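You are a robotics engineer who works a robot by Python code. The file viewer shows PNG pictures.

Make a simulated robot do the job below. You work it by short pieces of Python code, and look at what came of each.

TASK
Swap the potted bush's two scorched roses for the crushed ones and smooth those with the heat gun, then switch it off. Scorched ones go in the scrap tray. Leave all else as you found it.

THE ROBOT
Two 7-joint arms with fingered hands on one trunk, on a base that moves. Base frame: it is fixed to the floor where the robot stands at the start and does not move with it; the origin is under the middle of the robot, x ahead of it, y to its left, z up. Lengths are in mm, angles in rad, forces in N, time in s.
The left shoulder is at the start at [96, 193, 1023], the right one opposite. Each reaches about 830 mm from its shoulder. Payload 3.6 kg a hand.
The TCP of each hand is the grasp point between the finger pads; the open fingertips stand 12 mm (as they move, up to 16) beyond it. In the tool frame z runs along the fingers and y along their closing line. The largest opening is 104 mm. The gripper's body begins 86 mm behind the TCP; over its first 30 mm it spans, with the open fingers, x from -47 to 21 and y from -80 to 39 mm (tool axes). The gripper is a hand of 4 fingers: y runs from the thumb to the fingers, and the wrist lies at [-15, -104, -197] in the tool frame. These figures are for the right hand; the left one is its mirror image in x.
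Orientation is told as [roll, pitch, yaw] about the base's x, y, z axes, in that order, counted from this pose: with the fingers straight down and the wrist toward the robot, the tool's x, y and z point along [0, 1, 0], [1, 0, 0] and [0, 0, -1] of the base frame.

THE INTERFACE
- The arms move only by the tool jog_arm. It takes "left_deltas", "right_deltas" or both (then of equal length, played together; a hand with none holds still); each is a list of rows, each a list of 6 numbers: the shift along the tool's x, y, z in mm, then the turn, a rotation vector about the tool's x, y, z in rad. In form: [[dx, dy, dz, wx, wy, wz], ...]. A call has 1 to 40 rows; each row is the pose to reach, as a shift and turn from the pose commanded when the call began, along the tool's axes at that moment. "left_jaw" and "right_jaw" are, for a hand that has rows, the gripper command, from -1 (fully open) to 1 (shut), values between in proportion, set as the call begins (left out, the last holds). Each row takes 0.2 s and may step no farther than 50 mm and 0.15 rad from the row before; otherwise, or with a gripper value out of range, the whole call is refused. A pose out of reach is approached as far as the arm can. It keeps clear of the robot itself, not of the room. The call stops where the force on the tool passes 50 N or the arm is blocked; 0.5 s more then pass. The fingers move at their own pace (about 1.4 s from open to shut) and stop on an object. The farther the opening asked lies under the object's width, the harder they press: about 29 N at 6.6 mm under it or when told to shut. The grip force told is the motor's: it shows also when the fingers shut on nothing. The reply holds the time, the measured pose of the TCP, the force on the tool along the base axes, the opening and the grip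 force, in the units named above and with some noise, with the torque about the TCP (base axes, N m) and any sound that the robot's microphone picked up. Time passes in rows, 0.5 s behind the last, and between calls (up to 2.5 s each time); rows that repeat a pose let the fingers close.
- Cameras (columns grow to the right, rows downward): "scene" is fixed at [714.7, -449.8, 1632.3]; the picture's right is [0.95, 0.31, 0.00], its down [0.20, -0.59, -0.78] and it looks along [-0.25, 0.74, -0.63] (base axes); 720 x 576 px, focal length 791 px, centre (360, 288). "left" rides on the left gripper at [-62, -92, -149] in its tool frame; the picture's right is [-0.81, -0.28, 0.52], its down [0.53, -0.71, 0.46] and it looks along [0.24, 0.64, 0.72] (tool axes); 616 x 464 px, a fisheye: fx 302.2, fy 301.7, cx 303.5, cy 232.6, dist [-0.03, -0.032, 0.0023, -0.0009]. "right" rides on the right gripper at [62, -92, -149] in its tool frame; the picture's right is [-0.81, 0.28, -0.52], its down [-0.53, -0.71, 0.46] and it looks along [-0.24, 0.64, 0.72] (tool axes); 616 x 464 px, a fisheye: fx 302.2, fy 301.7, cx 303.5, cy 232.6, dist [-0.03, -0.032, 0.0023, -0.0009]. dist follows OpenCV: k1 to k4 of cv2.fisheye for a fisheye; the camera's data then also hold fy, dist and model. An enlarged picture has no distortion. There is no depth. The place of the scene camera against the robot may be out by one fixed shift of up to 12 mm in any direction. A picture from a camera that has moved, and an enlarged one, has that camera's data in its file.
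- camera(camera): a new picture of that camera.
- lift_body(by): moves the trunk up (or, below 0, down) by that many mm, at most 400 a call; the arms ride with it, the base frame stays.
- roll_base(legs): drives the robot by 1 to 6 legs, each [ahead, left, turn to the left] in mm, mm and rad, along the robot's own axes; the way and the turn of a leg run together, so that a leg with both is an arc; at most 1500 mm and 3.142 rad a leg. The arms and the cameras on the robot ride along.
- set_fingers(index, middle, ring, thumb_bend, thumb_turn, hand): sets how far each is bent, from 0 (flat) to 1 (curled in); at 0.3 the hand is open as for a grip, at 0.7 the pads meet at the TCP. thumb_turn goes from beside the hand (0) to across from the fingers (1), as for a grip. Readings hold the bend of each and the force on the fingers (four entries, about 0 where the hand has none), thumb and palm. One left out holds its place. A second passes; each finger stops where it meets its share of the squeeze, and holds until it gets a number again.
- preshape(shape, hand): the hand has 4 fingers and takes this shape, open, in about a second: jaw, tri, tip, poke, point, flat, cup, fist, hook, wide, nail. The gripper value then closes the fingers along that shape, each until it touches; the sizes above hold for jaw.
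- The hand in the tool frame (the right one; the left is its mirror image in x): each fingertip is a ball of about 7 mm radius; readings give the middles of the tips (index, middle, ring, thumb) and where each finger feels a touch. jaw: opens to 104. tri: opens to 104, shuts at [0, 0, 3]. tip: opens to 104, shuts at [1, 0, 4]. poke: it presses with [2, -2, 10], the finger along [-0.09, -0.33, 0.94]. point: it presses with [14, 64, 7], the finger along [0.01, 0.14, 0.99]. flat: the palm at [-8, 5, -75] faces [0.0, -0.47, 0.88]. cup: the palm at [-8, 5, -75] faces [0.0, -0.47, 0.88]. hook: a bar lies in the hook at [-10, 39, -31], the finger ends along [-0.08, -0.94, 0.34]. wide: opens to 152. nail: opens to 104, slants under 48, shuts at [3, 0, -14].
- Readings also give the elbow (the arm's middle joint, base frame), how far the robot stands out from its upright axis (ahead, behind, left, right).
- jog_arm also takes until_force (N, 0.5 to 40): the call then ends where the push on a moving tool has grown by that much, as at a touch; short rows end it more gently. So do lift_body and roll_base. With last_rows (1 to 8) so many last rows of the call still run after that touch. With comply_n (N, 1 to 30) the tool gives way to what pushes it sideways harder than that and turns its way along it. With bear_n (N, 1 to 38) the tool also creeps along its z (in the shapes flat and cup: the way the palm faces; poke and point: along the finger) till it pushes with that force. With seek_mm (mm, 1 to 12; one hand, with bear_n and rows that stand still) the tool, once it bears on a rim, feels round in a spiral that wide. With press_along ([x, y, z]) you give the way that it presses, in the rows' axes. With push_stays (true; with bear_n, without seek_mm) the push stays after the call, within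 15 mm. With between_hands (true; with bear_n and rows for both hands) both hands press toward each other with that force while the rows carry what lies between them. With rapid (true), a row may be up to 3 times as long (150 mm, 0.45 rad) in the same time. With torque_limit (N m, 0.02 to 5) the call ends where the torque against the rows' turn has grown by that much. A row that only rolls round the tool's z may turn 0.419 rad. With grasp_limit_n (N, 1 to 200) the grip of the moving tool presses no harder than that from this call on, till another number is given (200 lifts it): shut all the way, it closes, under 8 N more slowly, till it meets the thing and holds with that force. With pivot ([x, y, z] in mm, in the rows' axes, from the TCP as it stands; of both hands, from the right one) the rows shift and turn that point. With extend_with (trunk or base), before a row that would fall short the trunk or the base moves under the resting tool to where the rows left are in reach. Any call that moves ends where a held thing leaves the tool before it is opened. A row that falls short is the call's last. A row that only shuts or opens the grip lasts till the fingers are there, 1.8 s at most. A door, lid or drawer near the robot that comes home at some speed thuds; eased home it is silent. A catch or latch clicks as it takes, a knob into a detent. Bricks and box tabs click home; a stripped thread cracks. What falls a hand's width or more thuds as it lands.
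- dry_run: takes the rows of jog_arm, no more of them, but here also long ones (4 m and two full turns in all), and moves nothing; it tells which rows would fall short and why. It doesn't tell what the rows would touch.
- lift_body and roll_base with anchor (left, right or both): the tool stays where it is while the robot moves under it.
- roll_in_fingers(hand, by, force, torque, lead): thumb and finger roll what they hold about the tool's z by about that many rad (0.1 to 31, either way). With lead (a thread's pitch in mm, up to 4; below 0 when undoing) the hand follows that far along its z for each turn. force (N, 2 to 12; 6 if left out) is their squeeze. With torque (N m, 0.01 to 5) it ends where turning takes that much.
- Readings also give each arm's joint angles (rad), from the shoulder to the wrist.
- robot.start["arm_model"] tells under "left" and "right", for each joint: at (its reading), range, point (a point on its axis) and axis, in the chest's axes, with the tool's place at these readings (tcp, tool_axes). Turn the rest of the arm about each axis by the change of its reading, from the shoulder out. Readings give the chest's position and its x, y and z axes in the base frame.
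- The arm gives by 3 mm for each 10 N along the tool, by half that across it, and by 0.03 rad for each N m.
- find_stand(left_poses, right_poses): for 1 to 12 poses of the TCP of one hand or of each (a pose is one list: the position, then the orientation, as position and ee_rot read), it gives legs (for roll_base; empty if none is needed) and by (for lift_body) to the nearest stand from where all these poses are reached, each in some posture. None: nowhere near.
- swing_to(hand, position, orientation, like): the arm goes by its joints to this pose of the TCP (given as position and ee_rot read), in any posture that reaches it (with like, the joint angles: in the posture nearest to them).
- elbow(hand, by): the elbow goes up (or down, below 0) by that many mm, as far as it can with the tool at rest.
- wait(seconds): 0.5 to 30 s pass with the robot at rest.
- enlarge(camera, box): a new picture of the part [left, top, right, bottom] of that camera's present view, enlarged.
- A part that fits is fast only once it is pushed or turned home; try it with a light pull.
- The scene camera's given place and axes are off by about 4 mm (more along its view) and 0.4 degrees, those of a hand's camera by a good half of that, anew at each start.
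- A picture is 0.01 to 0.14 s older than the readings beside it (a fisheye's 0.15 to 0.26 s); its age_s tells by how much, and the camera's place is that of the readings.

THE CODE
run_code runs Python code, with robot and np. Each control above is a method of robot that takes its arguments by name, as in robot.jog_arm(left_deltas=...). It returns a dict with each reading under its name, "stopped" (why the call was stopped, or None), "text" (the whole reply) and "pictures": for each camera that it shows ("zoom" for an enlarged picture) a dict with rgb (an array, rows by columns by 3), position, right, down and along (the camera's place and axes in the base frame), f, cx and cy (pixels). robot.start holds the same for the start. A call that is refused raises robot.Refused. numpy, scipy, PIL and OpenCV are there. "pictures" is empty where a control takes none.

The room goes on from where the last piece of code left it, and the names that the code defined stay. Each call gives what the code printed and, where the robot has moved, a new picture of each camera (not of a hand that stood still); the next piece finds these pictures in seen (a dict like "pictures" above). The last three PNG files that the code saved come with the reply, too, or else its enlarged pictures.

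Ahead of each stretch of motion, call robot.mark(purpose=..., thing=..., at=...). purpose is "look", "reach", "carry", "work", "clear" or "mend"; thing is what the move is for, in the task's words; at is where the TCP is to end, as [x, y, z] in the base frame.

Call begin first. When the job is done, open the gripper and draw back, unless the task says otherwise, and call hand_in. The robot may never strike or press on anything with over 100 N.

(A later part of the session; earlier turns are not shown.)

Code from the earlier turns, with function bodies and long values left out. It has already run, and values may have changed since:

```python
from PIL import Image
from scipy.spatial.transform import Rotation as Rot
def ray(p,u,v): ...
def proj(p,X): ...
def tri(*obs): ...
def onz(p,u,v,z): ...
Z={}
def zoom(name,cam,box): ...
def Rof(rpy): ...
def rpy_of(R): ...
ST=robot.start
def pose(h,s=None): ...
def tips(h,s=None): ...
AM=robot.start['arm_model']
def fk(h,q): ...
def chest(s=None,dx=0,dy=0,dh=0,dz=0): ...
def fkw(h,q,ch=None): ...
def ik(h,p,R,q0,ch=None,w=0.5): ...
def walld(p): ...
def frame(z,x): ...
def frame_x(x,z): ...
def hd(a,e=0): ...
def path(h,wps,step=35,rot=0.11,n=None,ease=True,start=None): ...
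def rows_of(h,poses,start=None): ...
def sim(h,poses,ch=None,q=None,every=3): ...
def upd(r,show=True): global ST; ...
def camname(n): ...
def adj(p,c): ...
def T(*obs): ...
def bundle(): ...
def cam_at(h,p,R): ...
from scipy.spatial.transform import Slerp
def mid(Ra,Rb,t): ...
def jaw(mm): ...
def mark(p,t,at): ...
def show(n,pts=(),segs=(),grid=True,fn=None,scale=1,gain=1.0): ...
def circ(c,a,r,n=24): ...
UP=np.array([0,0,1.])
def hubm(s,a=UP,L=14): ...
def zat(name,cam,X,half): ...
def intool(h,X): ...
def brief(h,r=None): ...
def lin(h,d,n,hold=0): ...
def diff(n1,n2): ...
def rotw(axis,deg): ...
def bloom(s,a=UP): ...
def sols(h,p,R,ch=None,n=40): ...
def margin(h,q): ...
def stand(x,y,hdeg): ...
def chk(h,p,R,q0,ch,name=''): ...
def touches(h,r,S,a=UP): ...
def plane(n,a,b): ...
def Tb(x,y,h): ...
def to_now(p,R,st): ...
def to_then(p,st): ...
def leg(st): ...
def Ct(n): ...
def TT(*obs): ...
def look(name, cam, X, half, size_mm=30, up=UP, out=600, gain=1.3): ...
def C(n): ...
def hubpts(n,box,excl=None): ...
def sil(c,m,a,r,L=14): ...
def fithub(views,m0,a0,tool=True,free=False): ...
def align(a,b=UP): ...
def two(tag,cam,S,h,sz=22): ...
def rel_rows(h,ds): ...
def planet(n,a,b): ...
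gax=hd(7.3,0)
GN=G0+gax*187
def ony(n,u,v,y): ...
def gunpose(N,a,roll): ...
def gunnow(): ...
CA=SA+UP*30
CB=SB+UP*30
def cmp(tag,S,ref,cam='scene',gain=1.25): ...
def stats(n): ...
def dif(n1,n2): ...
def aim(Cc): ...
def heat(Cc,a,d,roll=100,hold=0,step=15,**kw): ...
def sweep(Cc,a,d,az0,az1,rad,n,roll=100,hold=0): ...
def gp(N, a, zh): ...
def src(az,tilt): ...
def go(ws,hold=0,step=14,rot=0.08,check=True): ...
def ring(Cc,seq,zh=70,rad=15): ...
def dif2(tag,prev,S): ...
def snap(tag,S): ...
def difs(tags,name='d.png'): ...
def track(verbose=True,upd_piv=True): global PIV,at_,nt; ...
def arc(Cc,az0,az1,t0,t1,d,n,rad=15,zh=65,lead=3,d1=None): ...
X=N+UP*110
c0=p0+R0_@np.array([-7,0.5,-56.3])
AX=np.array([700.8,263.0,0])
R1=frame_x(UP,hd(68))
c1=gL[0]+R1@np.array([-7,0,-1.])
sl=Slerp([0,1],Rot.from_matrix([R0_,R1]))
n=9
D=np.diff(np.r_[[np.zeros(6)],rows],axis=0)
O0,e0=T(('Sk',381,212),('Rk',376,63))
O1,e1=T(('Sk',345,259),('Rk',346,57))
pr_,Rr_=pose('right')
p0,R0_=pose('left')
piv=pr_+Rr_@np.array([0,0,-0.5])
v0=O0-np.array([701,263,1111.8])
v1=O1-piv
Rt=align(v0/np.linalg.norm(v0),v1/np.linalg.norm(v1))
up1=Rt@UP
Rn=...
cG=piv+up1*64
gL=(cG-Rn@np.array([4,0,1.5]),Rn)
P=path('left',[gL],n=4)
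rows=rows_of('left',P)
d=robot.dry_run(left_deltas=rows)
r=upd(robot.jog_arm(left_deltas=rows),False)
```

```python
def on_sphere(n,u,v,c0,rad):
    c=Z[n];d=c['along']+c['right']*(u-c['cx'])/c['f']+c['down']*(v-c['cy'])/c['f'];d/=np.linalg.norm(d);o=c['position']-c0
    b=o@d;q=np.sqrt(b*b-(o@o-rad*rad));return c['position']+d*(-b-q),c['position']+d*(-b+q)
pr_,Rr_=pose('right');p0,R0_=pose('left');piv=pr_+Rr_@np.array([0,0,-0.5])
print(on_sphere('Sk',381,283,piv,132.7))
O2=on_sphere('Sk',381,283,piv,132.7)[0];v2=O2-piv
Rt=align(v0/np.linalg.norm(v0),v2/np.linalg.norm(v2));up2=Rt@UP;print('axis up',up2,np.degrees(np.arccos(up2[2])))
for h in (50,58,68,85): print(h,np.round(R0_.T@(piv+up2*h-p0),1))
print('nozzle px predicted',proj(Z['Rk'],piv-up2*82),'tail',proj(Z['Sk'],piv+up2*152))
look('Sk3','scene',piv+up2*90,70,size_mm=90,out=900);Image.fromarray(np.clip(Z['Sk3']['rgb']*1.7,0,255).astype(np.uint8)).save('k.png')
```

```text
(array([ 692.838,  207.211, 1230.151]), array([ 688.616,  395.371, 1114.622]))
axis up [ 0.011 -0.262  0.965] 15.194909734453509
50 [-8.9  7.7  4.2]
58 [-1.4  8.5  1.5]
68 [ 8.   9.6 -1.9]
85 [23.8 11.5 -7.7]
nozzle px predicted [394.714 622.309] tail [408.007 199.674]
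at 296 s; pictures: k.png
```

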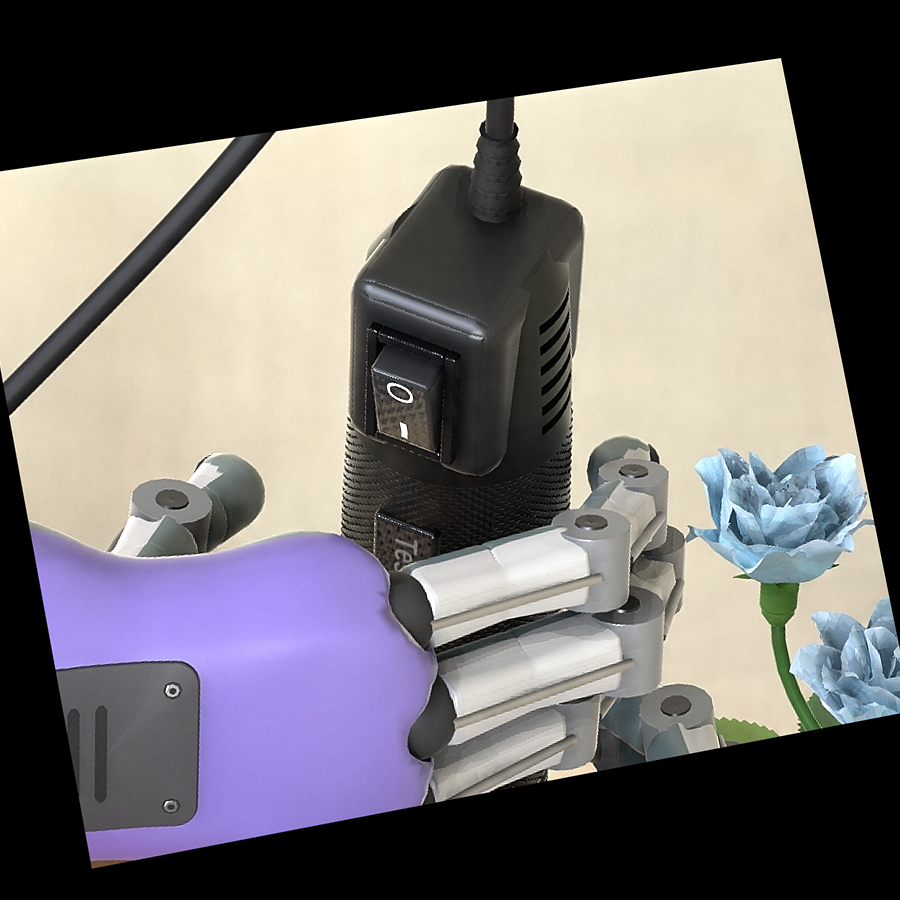

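```python
mark('mend','heat gun',p0+R0_@np.array([0,7,0.]));r=upd(robot.jog_arm(left_deltas=[[0,4,0,0,0,0],[0,7,0,0,0,0]]+[[0,7,0,0,0,0]]*4,left_jaw=1),False);brief('left',r);brief('right',r)
look('Sk','scene',X,140,size_mm=170,out=800);look('Rk','right',X,220,size_mm=150,out=800)
Image.fromarray(np.clip(np.hstack([Z['Sk']['rgb'],Z['Rk']['rgb']])*1.5,0,255).astype(np.uint8)).save('k.png')
```

```text
left t 297.7 pos [700.1, 248.7, 1167.5] F [2.5, 3.0, 1.6] meanF [3.2, 1.69, 1.68] M [-0.04, 0.27, -0.02] open 42.0 29.2 ff [9.7, 5.1, 2.7, 0.0, 17.6, 0.0] 
  tips [[-6.5, 28.1, 4.2], [10.9, 29.9, 4.2], [27.8, 30.1, -0.1], [0.8, -27.5, 3.0]] touch [[-5.8, 23.5, 2.7], [10.7, 23.9, 2.8], [28.1, 25.0, -0.6], [-1.0, -23.1, 2.0]] stopped None
right t 297.7 pos [700.3, 262.7, 1110.5] F [-0.9, -2.6, 0.2] meanF [-2.1, -1.14, -0.16] M [0.22, -0.33, 0.04] open 33.1 29.4 ff [12.1, 14.7, 0.1, 0.0, 28.6, 0.1] 
  tips [[8.4, 24.7, 3.8], [-8.0, 26.0, 4.7], [-24.7, -3.7, -65.6], [1.1, -28.1, 3.1]] touch [[8.7, 20.7, 2.6], [-9.1, 21.8, 3.8], None, [1.9, -23.8, 2.0]] stopped None
at 298 s; pictures: scene, left, k.png
```

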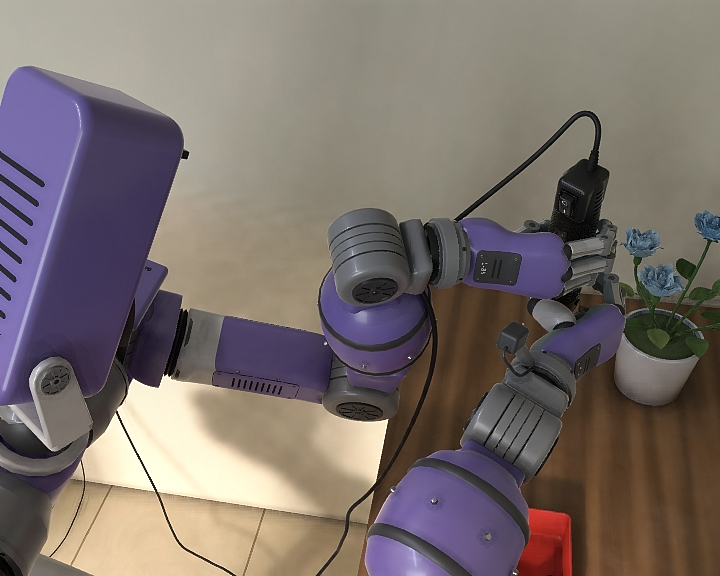

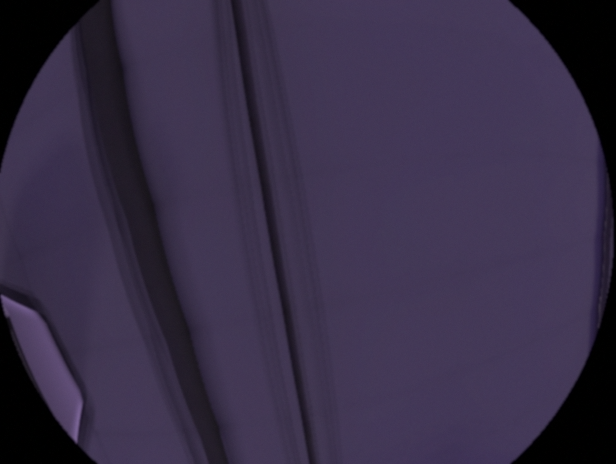

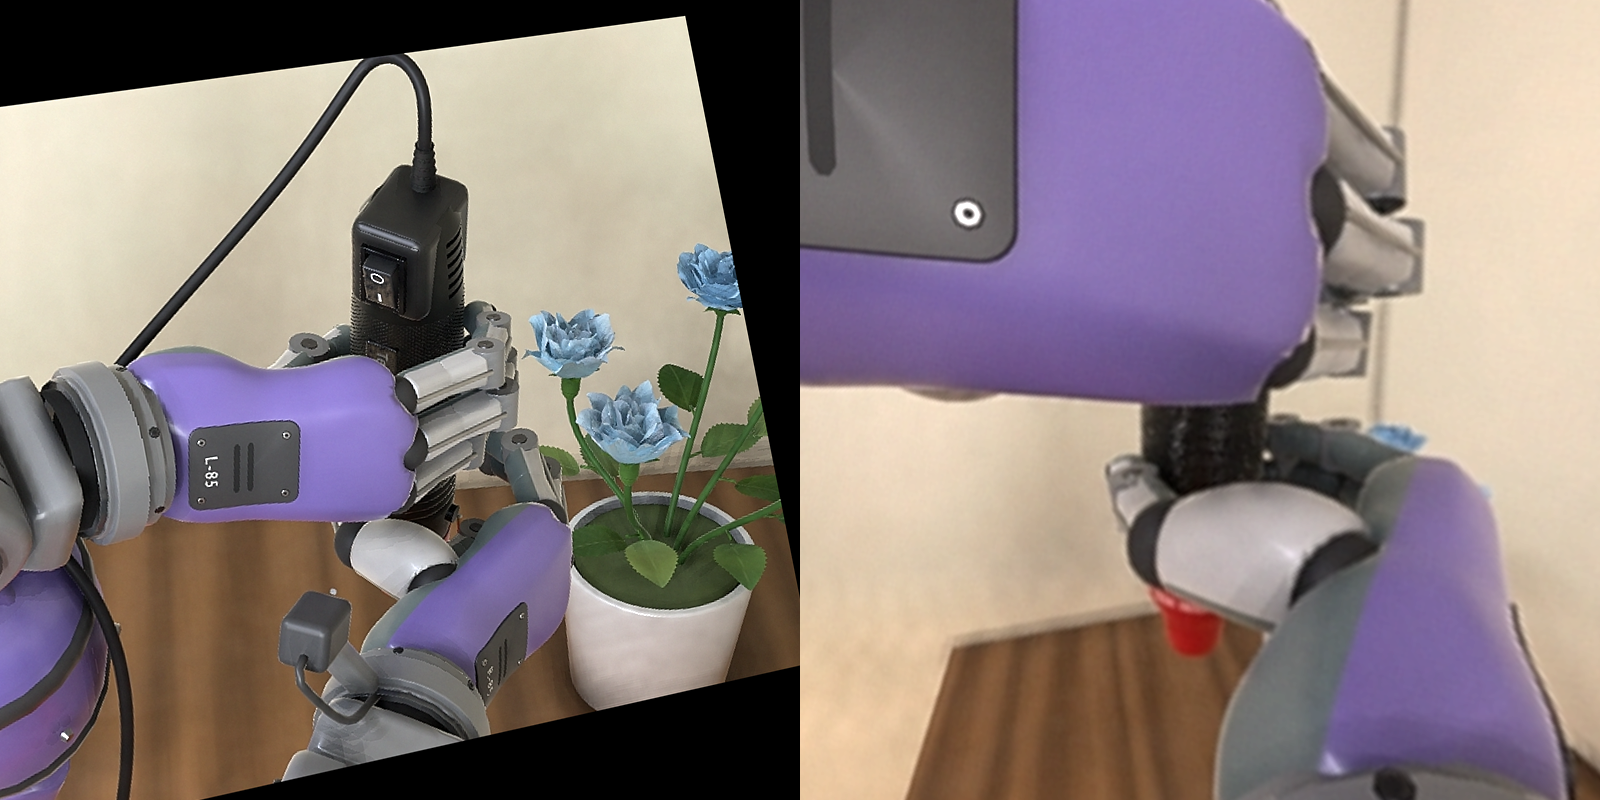

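```python
pr_,Rr_=pose('right')
mark('clear','heat gun',pr_);r=upd(robot.jog_arm(right_deltas=[[0]*6],right_jaw=jaw(80)),False);brief('left',r);brief('right',r)
look('Sk','scene',X,140,size_mm=170,out=800);look('Rk','right',X,220,size_mm=150,out=800)
Image.fromarray(np.clip(np.hstack([Z['Sk']['rgb'],Z['Rk']['rgb']])*1.5,0,255).astype(np.uint8)).save('k.png')
```

```text
left t 299.2 pos [700.3, 248.2, 1167.1] F [1.1, 0.1, -0.1] meanF [0.96, 1.4, 0.19] M [0.0, 0.01, 0.02] open 36.1 29.0 ff [16.3, 8.7, 4.2, 0.0, 27.8, 0.0] 
  tips [[-6.5, 28.1, 4.2], [10.9, 28.1, 3.9], [26.6, 28.6, 0.3], [-2.2, -27.7, 3.3]] touch [[-6.2, 24.2, 2.9], [11.0, 23.6, 2.1], [26.7, 23.7, -1.2], [-2.8, -21.7, 1.8]] stopped None
right t 299.2 pos [700.5, 263.1, 1111.0] F [0.1, -0.9, 0.4] meanF [0.09, -0.32, -0.88] M [0.0, 0.0, -0.01] open 80.2 0.1 ff [0.0, 0.0, 0.1, 0.0, 0.0, 0.0] 
  tips [[9.2, 46.6, 3.9], [-7.4, 46.7, 4.4], [-24.9, -7.2, -56.1], [0.2, -47.9, 2.9]] touch None stopped None
at 299 s; pictures: scene, right, left, k.png
```

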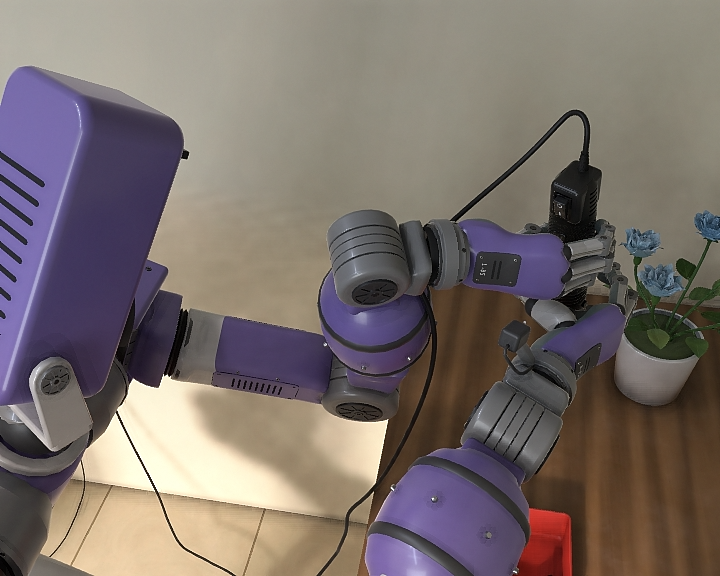

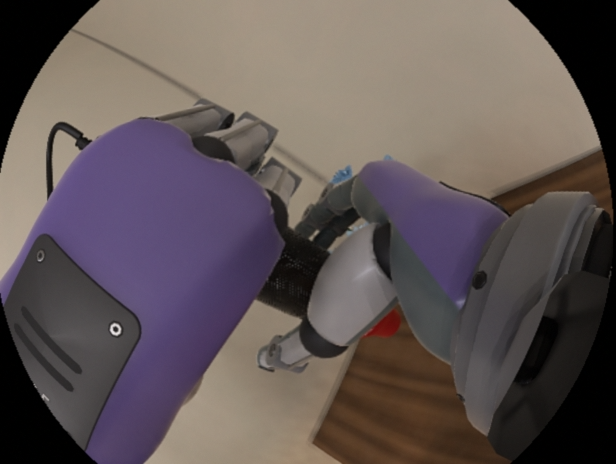

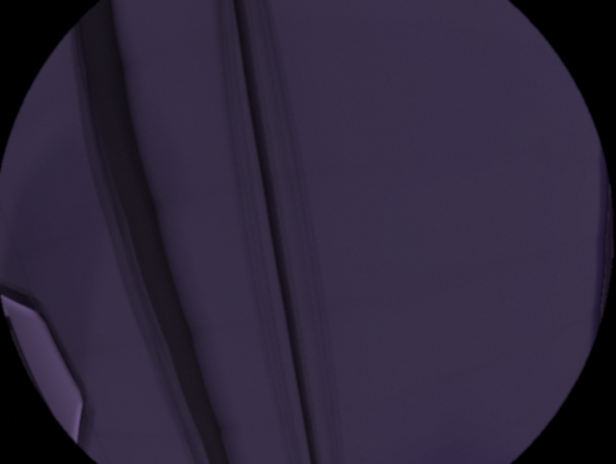

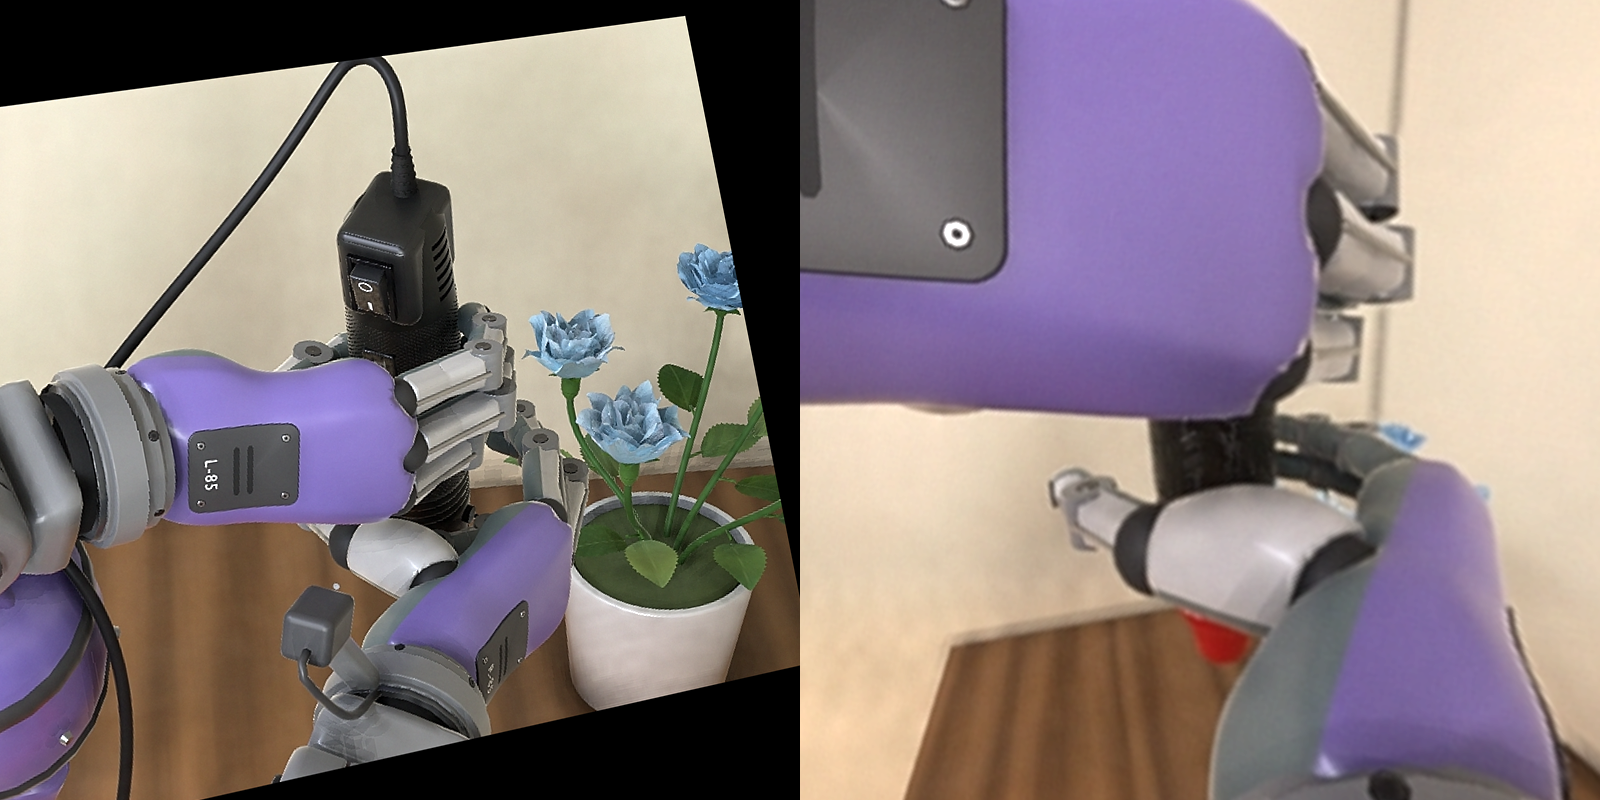

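```python
p0,R0_=pose('left');PIV=np.array([4,0.7,-1.5]);pv=p0+R0_@PIV
Nz=on_sphere('Rk',422,652,pv,145);print([np.round(R0_.T@(q-p0),1) for q in Nz])
Oz=on_sphere('Sk',365,287,pv,np.linalg.norm(v0-UP*63));print([np.round(R0_.T@(q-p0),1) for q in Oz])
nt=R0_.T@(Nz[1]-p0);at_=(nt-PIV)/np.linalg.norm(nt-PIV);print(nt,at_,gunnow())
w1=gunpose([672,420,985],hd(24,-58),52);w2=gunpose([690,520,905],hd(10,-26),26);w3=gunpose([717,550,862],hd(7.3,-4),8);w4=gunpose(GN,gax,3)
for w in (w1,w2,w3,w4): print(np.round(w[0]),np.round(w[1][:,2],2))
PL=path('left',[w1,w2,w3],n=24);q=sim('left',PL,every=3);chk('left',*w4,q,chest(),'place')
for p_,R_ in PL[::3]: print(np.round(p_+R_@nt),np.round(R_@at_,2))
```

```text
[array([ -26.2,   33. , -139.6]), array([-136.5,    1.7,   34.5])]
[array([ 56.8,   3.1, -50. ]), array([  0.2, -41. ,  56.8])]
[-136.463    1.696   34.474] [-0.969  0.007  0.248] (array([ 709.462,  266.084, 1027.781]), array([ 0.061,  0.132, -0.989]))
[ 603.  389. 1104.] [-0.65  0.54 -0.53]
[565. 498. 966.] [-0.23  0.39 -0.89]
[578. 532. 871.] [ 0.16  0.16 -0.97]
[581. 533. 803.] [ 0.24  0.08 -0.97]
0 e0.0 [ 1.84  0.19 -0.38  2.   -0.36 -1.83 -1.09] elb [492. 212. 937.] wr [ 535.   99. 1200.] wall [421. 539.]
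3 e0.0 [ 1.85  0.19 -0.46  1.94 -0.6  -1.86 -0.95] elb [493. 209. 938.] wr [ 554.   82. 1191.] wall [424. 558.]
6 e0.0 [ 1.86  0.2  -0.5   1.82 -0.84 -1.91 -0.77] elb [494. 211. 941.] wr [ 587.   82. 1183.] wall [422. 563.]
9 e0.0 [ 1.88  0.23 -0.49  1.63 -1.06 -1.99 -0.54] elb [493. 221. 949.] wr [ 633.  112. 1177.] wall [413. 540.]
12 e0.0 [ 1.9   0.2  -0.3   1.38 -1.31 -2.01 -0.3 ] elb [495. 217. 955.] wr [ 679.  181. 1176.] wall [417. 477.]
15 e0.0 [ 1.74  0.27 -0.04  1.55 -1.22 -1.97 -0.  ] elb [472. 242. 912.] wr [ 634.  267. 1151.] wall [389. 386.]
18 e0.0 [ 1.56  0.27  0.24  1.68 -1.03 -1.85  0.28] elb [443. 245. 863.] wr [ 586.  333. 1099.] wall [382. 314.]
21 e0.0 [ 1.5   0.23  0.44  1.71 -0.87 -1.77  0.43] elb [435. 237. 846.] wr [ 557.  376. 1068.] wall [389. 267.]
23 e0.0 [ 1.47  0.2   0.56  1.71 -0.77 -1.71  0.51] elb [432. 230. 837.] wr [ 542.  397. 1046.] wall [395. 245.]
   place left e0.0 m0.41 [ 1.37  0.14  0.68  1.7  -0.67 -1.59  0.59] el [415. 213. 810.] wr [532. 412. 984.] wall [410. 228.]
[ 708.  268. 1028.] [ 0.08  0.12 -0.99]
[ 702.  279. 1026.] [ 0.16  0.09 -0.98]
[ 696.  303. 1020.] [ 0.26  0.09 -0.96]
[ 688.  348. 1008.] [ 0.38  0.12 -0.92]
[674. 411. 988.] [ 0.47  0.2  -0.86]
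[681. 476. 946.] [ 0.73  0.17 -0.66]
[693. 524. 899.] [ 0.9   0.15 -0.4 ]
[707. 543. 874.] [ 0.97  0.13 -0.2 ]
at 299 s; pictures: none, as the robot has not moved
```

```python
at_=np.array([-np.cos(np.radians(20)),0.007,np.sin(np.radians(20))]);nt=PIV+at_*145;print(gunnow())
qL=np.array(ST['left_joint angles']);ch=chest()
for N1,a1,ro in (([700,430,990],hd(24,-58),90),([700,430,990],hd(40,-58),90),([710,440,970],hd(60,-62),80),([710,440,970],hd(70,-65),50),([690,450,950],hd(30,-50),70),([690,450,950],hd(45,-50),60)):
    w=gunpose(N1,a1,ro);print(N1,np.round(a1,2),ro,np.round(w[0]),np.round(w[1][:,2],2));q=chk('left',*w,qL,ch)
for N2,a2,ro in (([690,520,905],hd(10,-26),45),([690,520,890],hd(18,-26),40),([700,520,880],hd(22,-26),30)):
    w=gunpose(N2,a2,ro);print(N2,np.round(a2,2),ro,np.round(w[0]),np.round(w[1][:,2],2));chk('left',*w,q,ch)
```

```text
(array([ 714.69 ,  279.054, 1030.541]), array([ 0.098,  0.221, -0.97 ]))
[700, 430, 990] [ 0.48  0.22 -0.85] 90 [ 631.  399. 1109.] [-0.22  0.93 -0.29]
    left e0.0 m0.30 [ 1.63  0.39 -0.32  1.9  -0.88 -1.71 -0.43] el [444. 267. 885.] wr [ 584.  181. 1124.] wall [360. 464.]
[700, 430, 990] [ 0.41  0.34 -0.85] 90 [ 642.  382. 1109.] [-0.47  0.84 -0.29]
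    left e0.0 m0.11 [ 1.8   0.37 -0.53  1.58 -1.05 -1.9  -0.27] el [469. 258. 927.] wr [ 657.  159. 1124.] wall [372. 496.]
[710, 440, 970] [ 0.23  0.41 -0.88] 80 [ 677.  382. 1094.] [-0.79  0.48 -0.38]
    left e1.0 m0.02 [ 2.33  0.04 -0.82  0.2  -0.81 -1.98  0.37] el [ 512.  158. 1080.] wr [ 794.  196. 1133.] wall [477. 478.]
[710, 440, 970] [ 0.14  0.4  -0.91] 50 [ 690.  383. 1097.] [-0.81 -0.13 -0.57]
    left e96.1 m0.00 [ 2.44 -0.1   1.42  0.32 -2.86 -2.01  0.63] el [ 507.  162. 1100.] wr [ 776.  238. 1175.] wall [473. 433.]
[690, 450, 950] [ 0.56  0.32 -0.77] 70 [ 611.  404. 1057.] [-0.46  0.75 -0.47]
    left e0.0 m0.03 [ 1.68  0.4  -0.43  1.66 -1.1  -1.98 -0.05] el [451. 268. 897.] wr [ 644.  187. 1097.] wall [360. 467.]
[690, 450, 950] [ 0.45  0.45 -0.77] 60 [ 626.  385. 1057.] [-0.67  0.48 -0.56]
    left e0.0 m0.00 [ 1.88  0.1  -0.18  1.08 -1.53 -2.01  0.15] el [502. 191. 950.] wr [ 736.  201. 1120.] wall [443. 465.]
[690, 520, 905] [ 0.89  0.16 -0.44] 45 [565. 498. 966.] [-0.1   0.66 -0.75]
    left e0.0 m0.42 [ 1.33  0.24  0.21  1.95 -1.   -1.59  0.23] el [404. 231. 808.] wr [ 551.  291. 1051.] wall [391. 351.]
[690, 520, 890] [ 0.85  0.28 -0.44] 40 [570. 480. 951.] [-0.19  0.57 -0.8 ]
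    left e0.0 m0.29 [ 1.4   0.2   0.15  1.81 -1.17 -1.72  0.36] el [424. 219. 822.] wr [ 589.  281. 1051.] wall [404. 366.]
[700, 520, 880] [ 0.83  0.34 -0.44] 30 [583. 472. 941.] [-0.22  0.42 -0.88]
    left e0.0 m0.17 [ 1.53  0.16  0.18  1.62 -1.24 -1.83  0.47] el [452. 211. 853.] wr [ 624.  294. 1071.] wall [416. 358.]
at 299 s; pictures: none, as the robot has not moved
```

```python
for N1,el in (([700,380,990],-68),([700,460,940],-50),([700,525,885],-25)):
    res=[]
    for az in (-20,-5,10,25,45):
        for ro in (30,50,70,90,110,130):
            w=gunpose(N1,hd(az,el),ro);q,e=ik('left',*w,qL,ch,w=0.3);pts=fkw('left',q,ch)[2]
            if e<1: res.append((round(abs(q[5]),2),az,ro,round(np.degrees(Rot.from_matrix(R0_.T@w[1]).magnitude())),round(np.degrees(Rot.from_matrix(w4[1].T@w[1]).magnitude())),np.round(pts[3]).tolist()))
    print(N1,el);[print('   ',x) for x in sorted(res,key=lambda x:x[0]+(x[3]+x[4])*0.006)[:5]]
```

```text
[700, 380, 990] -68
    (np.float64(1.5), 25, 130, 17, 125, [423.0, 259.0, 847.0])
    (np.float64(1.45), 10, 130, 19, 134, [417.0, 254.0, 836.0])
    (np.float64(1.51), -5, 110, 22, 126, [431.0, 249.0, 849.0])
    (np.float64(1.56), 10, 110, 23, 117, [436.0, 251.0, 857.0])
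    (np.float64(1.63), -5, 90, 29, 110, [450.0, 246.0, 875.0])
[700, 460, 940] -50
    (np.float64(0.64), 10, 130, 34, 130, [278.0, 253.0, 750.0])
    (np.float64(0.71), 25, 130, 32, 124, [308.0, 222.0, 746.0])
    (np.float64(0.85), 10, 110, 37, 112, [341.0, 208.0, 755.0])
    (np.float64(0.89), -5, 110, 38, 119, [344.0, 221.0, 762.0])
    (np.float64(1.07), -5, 90, 43, 102, [382.0, 210.0, 780.0])
[700, 525, 885] -25
    (np.float64(0.12), -20, 90, 66, 99, [208.0, 275.0, 753.0])
    (np.float64(0.24), -5, 90, 66, 93, [299.0, 167.0, 728.0])
    (np.float64(0.24), -5, 110, 61, 112, [210.0, 242.0, 736.0])
    (np.float64(0.61), -5, 70, 75, 74, [388.0, 125.0, 768.0])
    (np.float64(0.47), -20, 110, 65, 117, [178.0, 315.0, 782.0])
at 299 s; pictures: none, as the robot has not moved
```

```python
w1=gunpose([704,385,992],hd(18,-68),108);w2=gunpose([698,465,942],hd(11,-48),74);w3=gunpose([698,525,895],hd(9,-24),42);w4=gunpose([716,549,868],hd(7.3,-5),12)
n=26;PL=path('left',[w1,w2,w3,w4],n=n);q=sim('left',PL,every=3)
pr_,Rr_=pose('right');PR=path('right',[(pr_-hd(114)*70,Rr_),(pr_-hd(114)*170-UP*70,Rr_)],n=10);PR=PR+[PR[-1]]*(n-10);sim('right',PR[:10],every=9)
rl,rr=rows_of('left',PL),rows_of('right',PR);d=robot.dry_run(left_deltas=rl,right_deltas=rr);print(d['text'])
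for rows in (rl,rr):
    D=np.diff(np.r_[[np.zeros(6)],rows],axis=0);print(np.linalg.norm(D[:,:3],axis=1).max(),np.linalg.norm(D[:,3:],axis=1).max())
for i in (0,1,2,3,4,6,9,12,15,18,21,25):
    p_,R_=PL[i];N=p_+R_@nt;a=R_@at_;cam=PR[i][0]+PR[i][1]@np.array([62,-92,-149.])
    dj=[np.linalg.norm((c_-N)-a*max((c_-N)@a,0)) for c_ in (CA,CB,np.array([845,470,850.]))]
    print(i,np.round(N),np.round(a,2),'jet dist',np.round(dj),'right cam in left tool',np.round(R_.T@(cam-p_)))
```

```text
0 e0.0 [ 1.8   0.22 -0.33  2.04 -0.31 -1.79 -1.1 ] elb [486. 222. 927.] wr [ 529.  119. 1194.] wall [410. 519.]
3 e0.0 [ 1.7   0.3  -0.25  2.08 -0.4  -1.7  -0.98] elb [465. 243. 899.] wr [ 527.  154. 1168.] wall [387. 483.]
6 e0.0 [ 1.57  0.34 -0.17  2.1  -0.54 -1.61 -0.79] elb [443. 254. 870.] wr [ 531.  185. 1137.] wall [373. 453.]
9 e0.0 [ 1.45  0.34 -0.09  2.08 -0.75 -1.53 -0.51] elb [421. 253. 840.] wr [ 540.  211. 1100.] wall [371. 428.]
12 e0.0 [ 1.36  0.3   0.01  2.01 -0.93 -1.51 -0.18] elb [408. 243. 819.] wr [ 553.  240. 1069.] wall [379. 402.]
15 e0.0 [ 1.32  0.25  0.16  1.97 -0.98 -1.53  0.09] elb [404. 230. 808.] wr [ 552.  277. 1052.] wall [391. 365.]
18 e0.0 [ 1.34  0.19  0.3   1.9  -0.97 -1.56  0.3 ] elb [411. 219. 809.] wr [ 551.  311. 1045.] wall [403. 331.]
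21 e0.0 [ 1.39  0.16  0.44  1.86 -0.87 -1.59  0.4 ] elb [421. 214. 817.] wr [ 540.  346. 1046.] wall [409. 295.]
24 e0.0 [ 1.43  0.14  0.56  1.82 -0.79 -1.61  0.47] elb [430. 213. 825.] wr [ 530.  375. 1043.] wall [412. 265.]
25 e0.0 [ 1.45  0.14  0.6   1.81 -0.77 -1.61  0.49] elb [432. 212. 828.] wr [ 527.  384. 1041.] wall [413. 256.]
0 e0.0 [ 2.19  0.14 -1.29  1.26 -1.37  0.27 -1.87] elb [ 578. -230. 1025.] wr [ 691.   27. 1096.] wall [870. 631.]
9 e0.0 [ 1.86  0.39 -0.94  1.32 -1.1   0.56 -2.43] elb [ 564. -314.  937.] wr [ 754. -115. 1026.] wall [951. 780.]
every row is in reach
left fingertips at the last pose, as now bent (base frame): [[582.0, 559.0, 885.0], [566.0, 558.0, 880.0], [549.0, 556.0, 880.0], [583.0, 505.0, 873.0]]
right fingertips at the last pose, as now bent (base frame): [[811.0, 130.0, 1051.0], [811.0, 130.0, 1034.0], [787.0, 53.0, 1016.0], [725.0, 91.0, 1041.0]]
22.255376715564818 0.12000892738482936
23.63775282440313 2.653985227216401e-16
0 [ 713.  295. 1026.] [ 0.13  0.2  -0.97] jet dist [230. 158. 171.] right cam in left tool [ -13.   53. -183.]
1 [ 711.  311. 1021.] [ 0.16  0.18 -0.97] jet dist [217. 149. 160.] right cam in left tool [ -17.   68. -213.]
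2 [ 709.  327. 1015.] [ 0.2   0.17 -0.97] jet dist [205. 140. 148.] right cam in left tool [ -24.   81. -247.]
3 [ 708.  343. 1010.] [ 0.24  0.15 -0.96] jet dist [192. 132. 136.] right cam in left tool [ -34.   92. -284.]
4 [ 706.  359. 1004.] [ 0.28  0.14 -0.95] jet dist [180. 126. 124.] right cam in left tool [ -50.   98. -322.]
6 [704. 389. 990.] [ 0.37  0.11 -0.92] jet dist [157. 119.  99.] right cam in left tool [-101.   84. -393.]
9 [700. 433. 963.] [ 0.54  0.1  -0.84] jet dist [131. 126.  64.] right cam in left tool [-168.    0. -470.]
12 [698. 473. 935.] [ 0.7   0.12 -0.7 ] jet dist [120. 149.  50.] right cam in left tool [-176. -111. -505.]
15 [695. 505. 909.] [ 0.84  0.12 -0.53] jet dist [126. 175.  61.] right cam in left tool [-200. -234. -505.]
18 [701. 528. 890.] [ 0.92  0.13 -0.37] jet dist [131. 191.  79.] right cam in left tool [-201. -356. -469.]
21 [708. 538. 878.] [ 0.97  0.11 -0.24] jet dist [134. 197.  84.] right cam in left tool [-208. -456. -400.]
25 [716. 549. 868.] [ 0.99  0.13 -0.09] jet dist [136. 202.  95.] right cam in left tool [-192. -551. -306.]
at 299 s; pictures: scene
```

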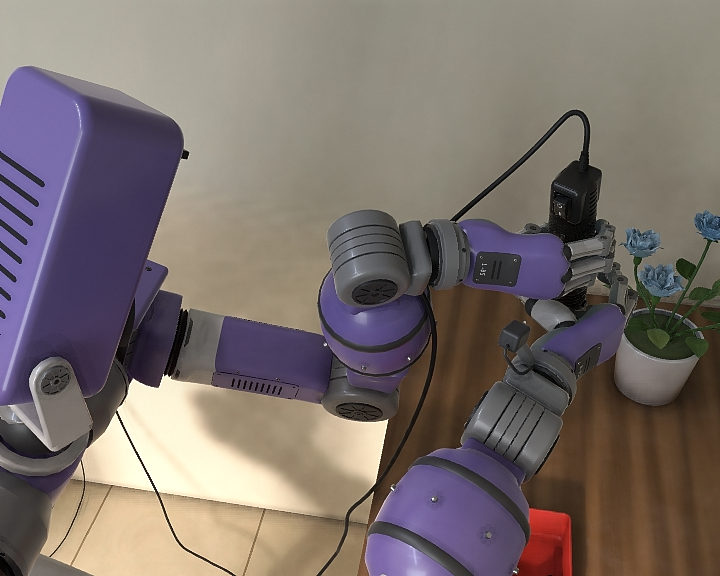

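```python
n=19;PL=path('left',[w1,w2,w3],n=n);PR=PR[:n]
rl,rr=rows_of('left',PL),rows_of('right',PR);d=robot.dry_run(left_deltas=rl,right_deltas=rr);print(d['text'][:40])
D=np.diff(np.r_[[np.zeros(6)],rl],axis=0);print(np.linalg.norm(D[:,:3],axis=1).max(),np.linalg.norm(D[:,3:],axis=1).max())
assert 'every row is in reach' in d['text'] and np.linalg.norm(D[:,3:],axis=1).max()<0.149
mark('carry','heat gun',w3[0]);r=upd(robot.jog_arm(left_deltas=rl,right_deltas=rr),False);brief('left',r);brief('right',r);print(r['left_elbow'],r['left_joint angles'])
track();N,a=gunnow();print(N,a)
look('Sk','scene',N-a*130,140,size_mm=190,out=900);Image.fromarray(np.clip(Z['Sk']['rgb']*1.6,0,255).astype(np.uint8)).save('k.png')
```

```text
every row is in reach
left fingertips at
24.267316777468057 0.12186419609829229
left t 304.1 pos [573.0, 504.0, 952.8] F [-0.8, 0.1, 0.3] meanF None M [0.05, 0.05, -0.04] open 36.2 28.8 ff [15.4, 8.2, 3.3, 0.1, 27.4, 0.0] 
  tips [[-7.0, 27.3, 3.9], [11.8, 26.8, 4.0], [28.6, 28.4, -0.1], [1.8, -28.5, 2.2]] touch [[-7.2, 22.7, 2.1], [10.7, 22.1, 3.8], [26.8, 23.6, -1.9], [0.8, -23.4, 1.8]] stopped None
right t 304.1 pos [769.5, 108.4, 1040.6] F [-0.4, -0.7, -0.4] meanF None M [0.0, -0.02, 0.0] open 80.3 0.0 ff [0.0, 0.1, 0.0, 0.1, 0.1, 0.0] 
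  tips [[9.2, 46.6, 3.9], [-7.4, 46.7, 4.4], [-25.4, -6.1, -55.1], [0.2, -47.9, 2.9]] touch None stopped None
[403.4, 224.2, 807.5] [1.328, 0.225, 0.241, 1.916, -0.979, -1.566, 0.284]
track [('Ltrk', 131, 241, 23.8), ('Strk', 125, 245, 23.7), ('Rtrk', 174, 229, 3.2)] [-133.099  -11.15    52.272] [0.6, 0.6] nt [-133.099  -11.15    52.272] at [-0.928 -0.08   0.364]
[698.837 517.188 885.249] [ 0.877  0.09  -0.472]
at 304 s; pictures: scene, right, left, trk.png, k.png
```

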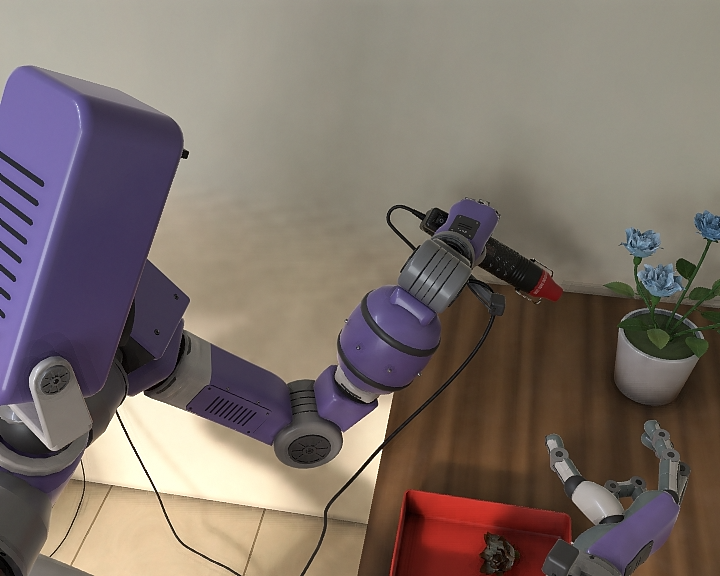

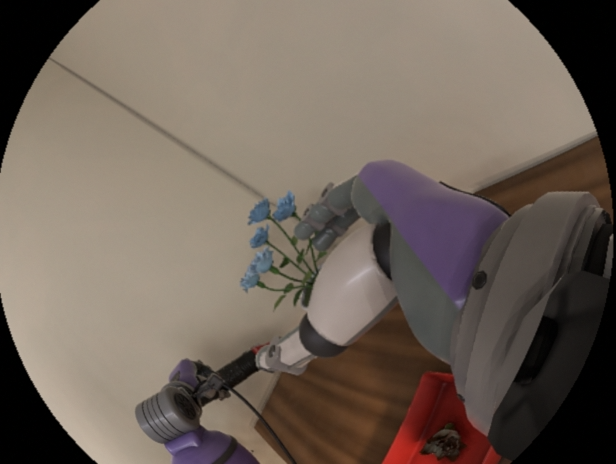

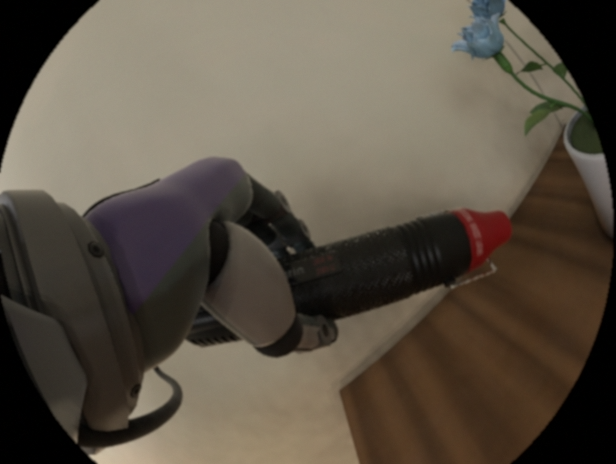

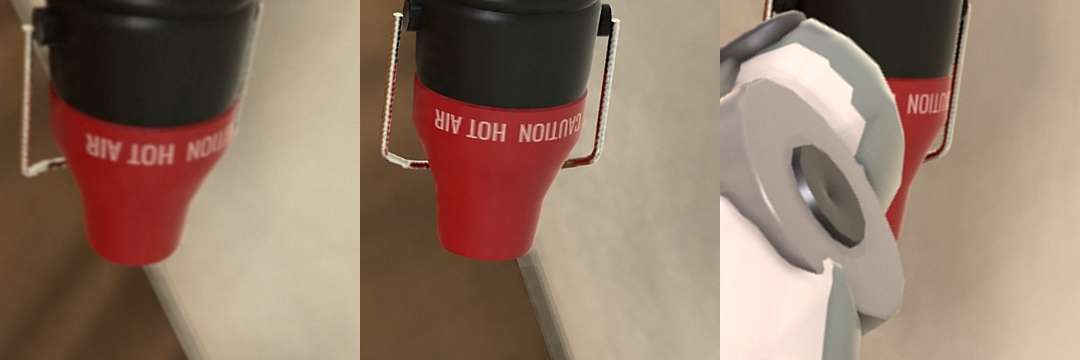

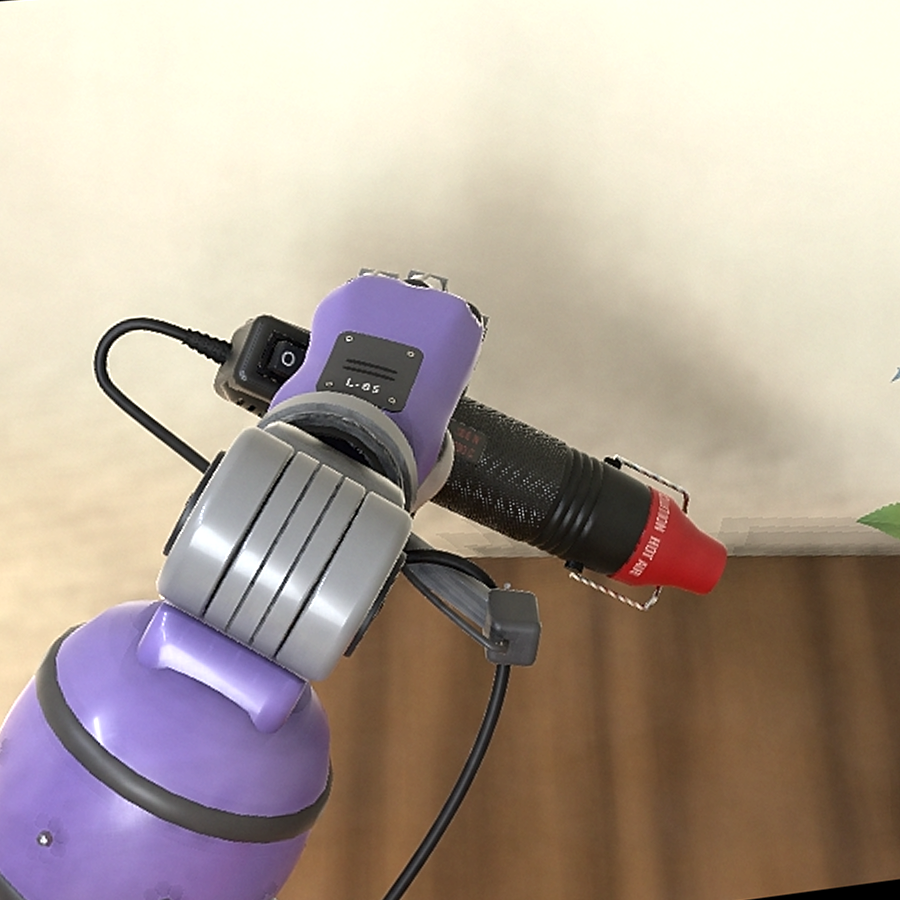

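```python
p0,R0_=pose('left');Xc=p0+R0_@np.array([-30,-90,-145.]);print(Xc,p0+R0_@np.array([-62,-92,-149.]),p0+R0_@np.array([15,-104,-197.]))
look('Sw','scene',Xc,62,size_mm=85,out=800);look('Rw','right',Xc,60,size_mm=95,out=800)
Image.fromarray(np.clip(np.hstack([Z['Sw']['rgb']*1.7,Z['Rw']['rgb']*2.0]),0,255).astype(np.uint8)).save('w.png')
z=robot.enlarge(camera='left',box=[20,280,260,464])['pictures']['zoom'];Image.fromarray(np.clip(z['rgb']*2.0,0,255).astype(np.uint8)).save('l.png')
```

```text
[ 598.116  341.017 1006.005] [ 629.594  334.353 1003.058] [ 555.079  301.298 1044.673]
at 304 s; pictures: w.png, l.png
```

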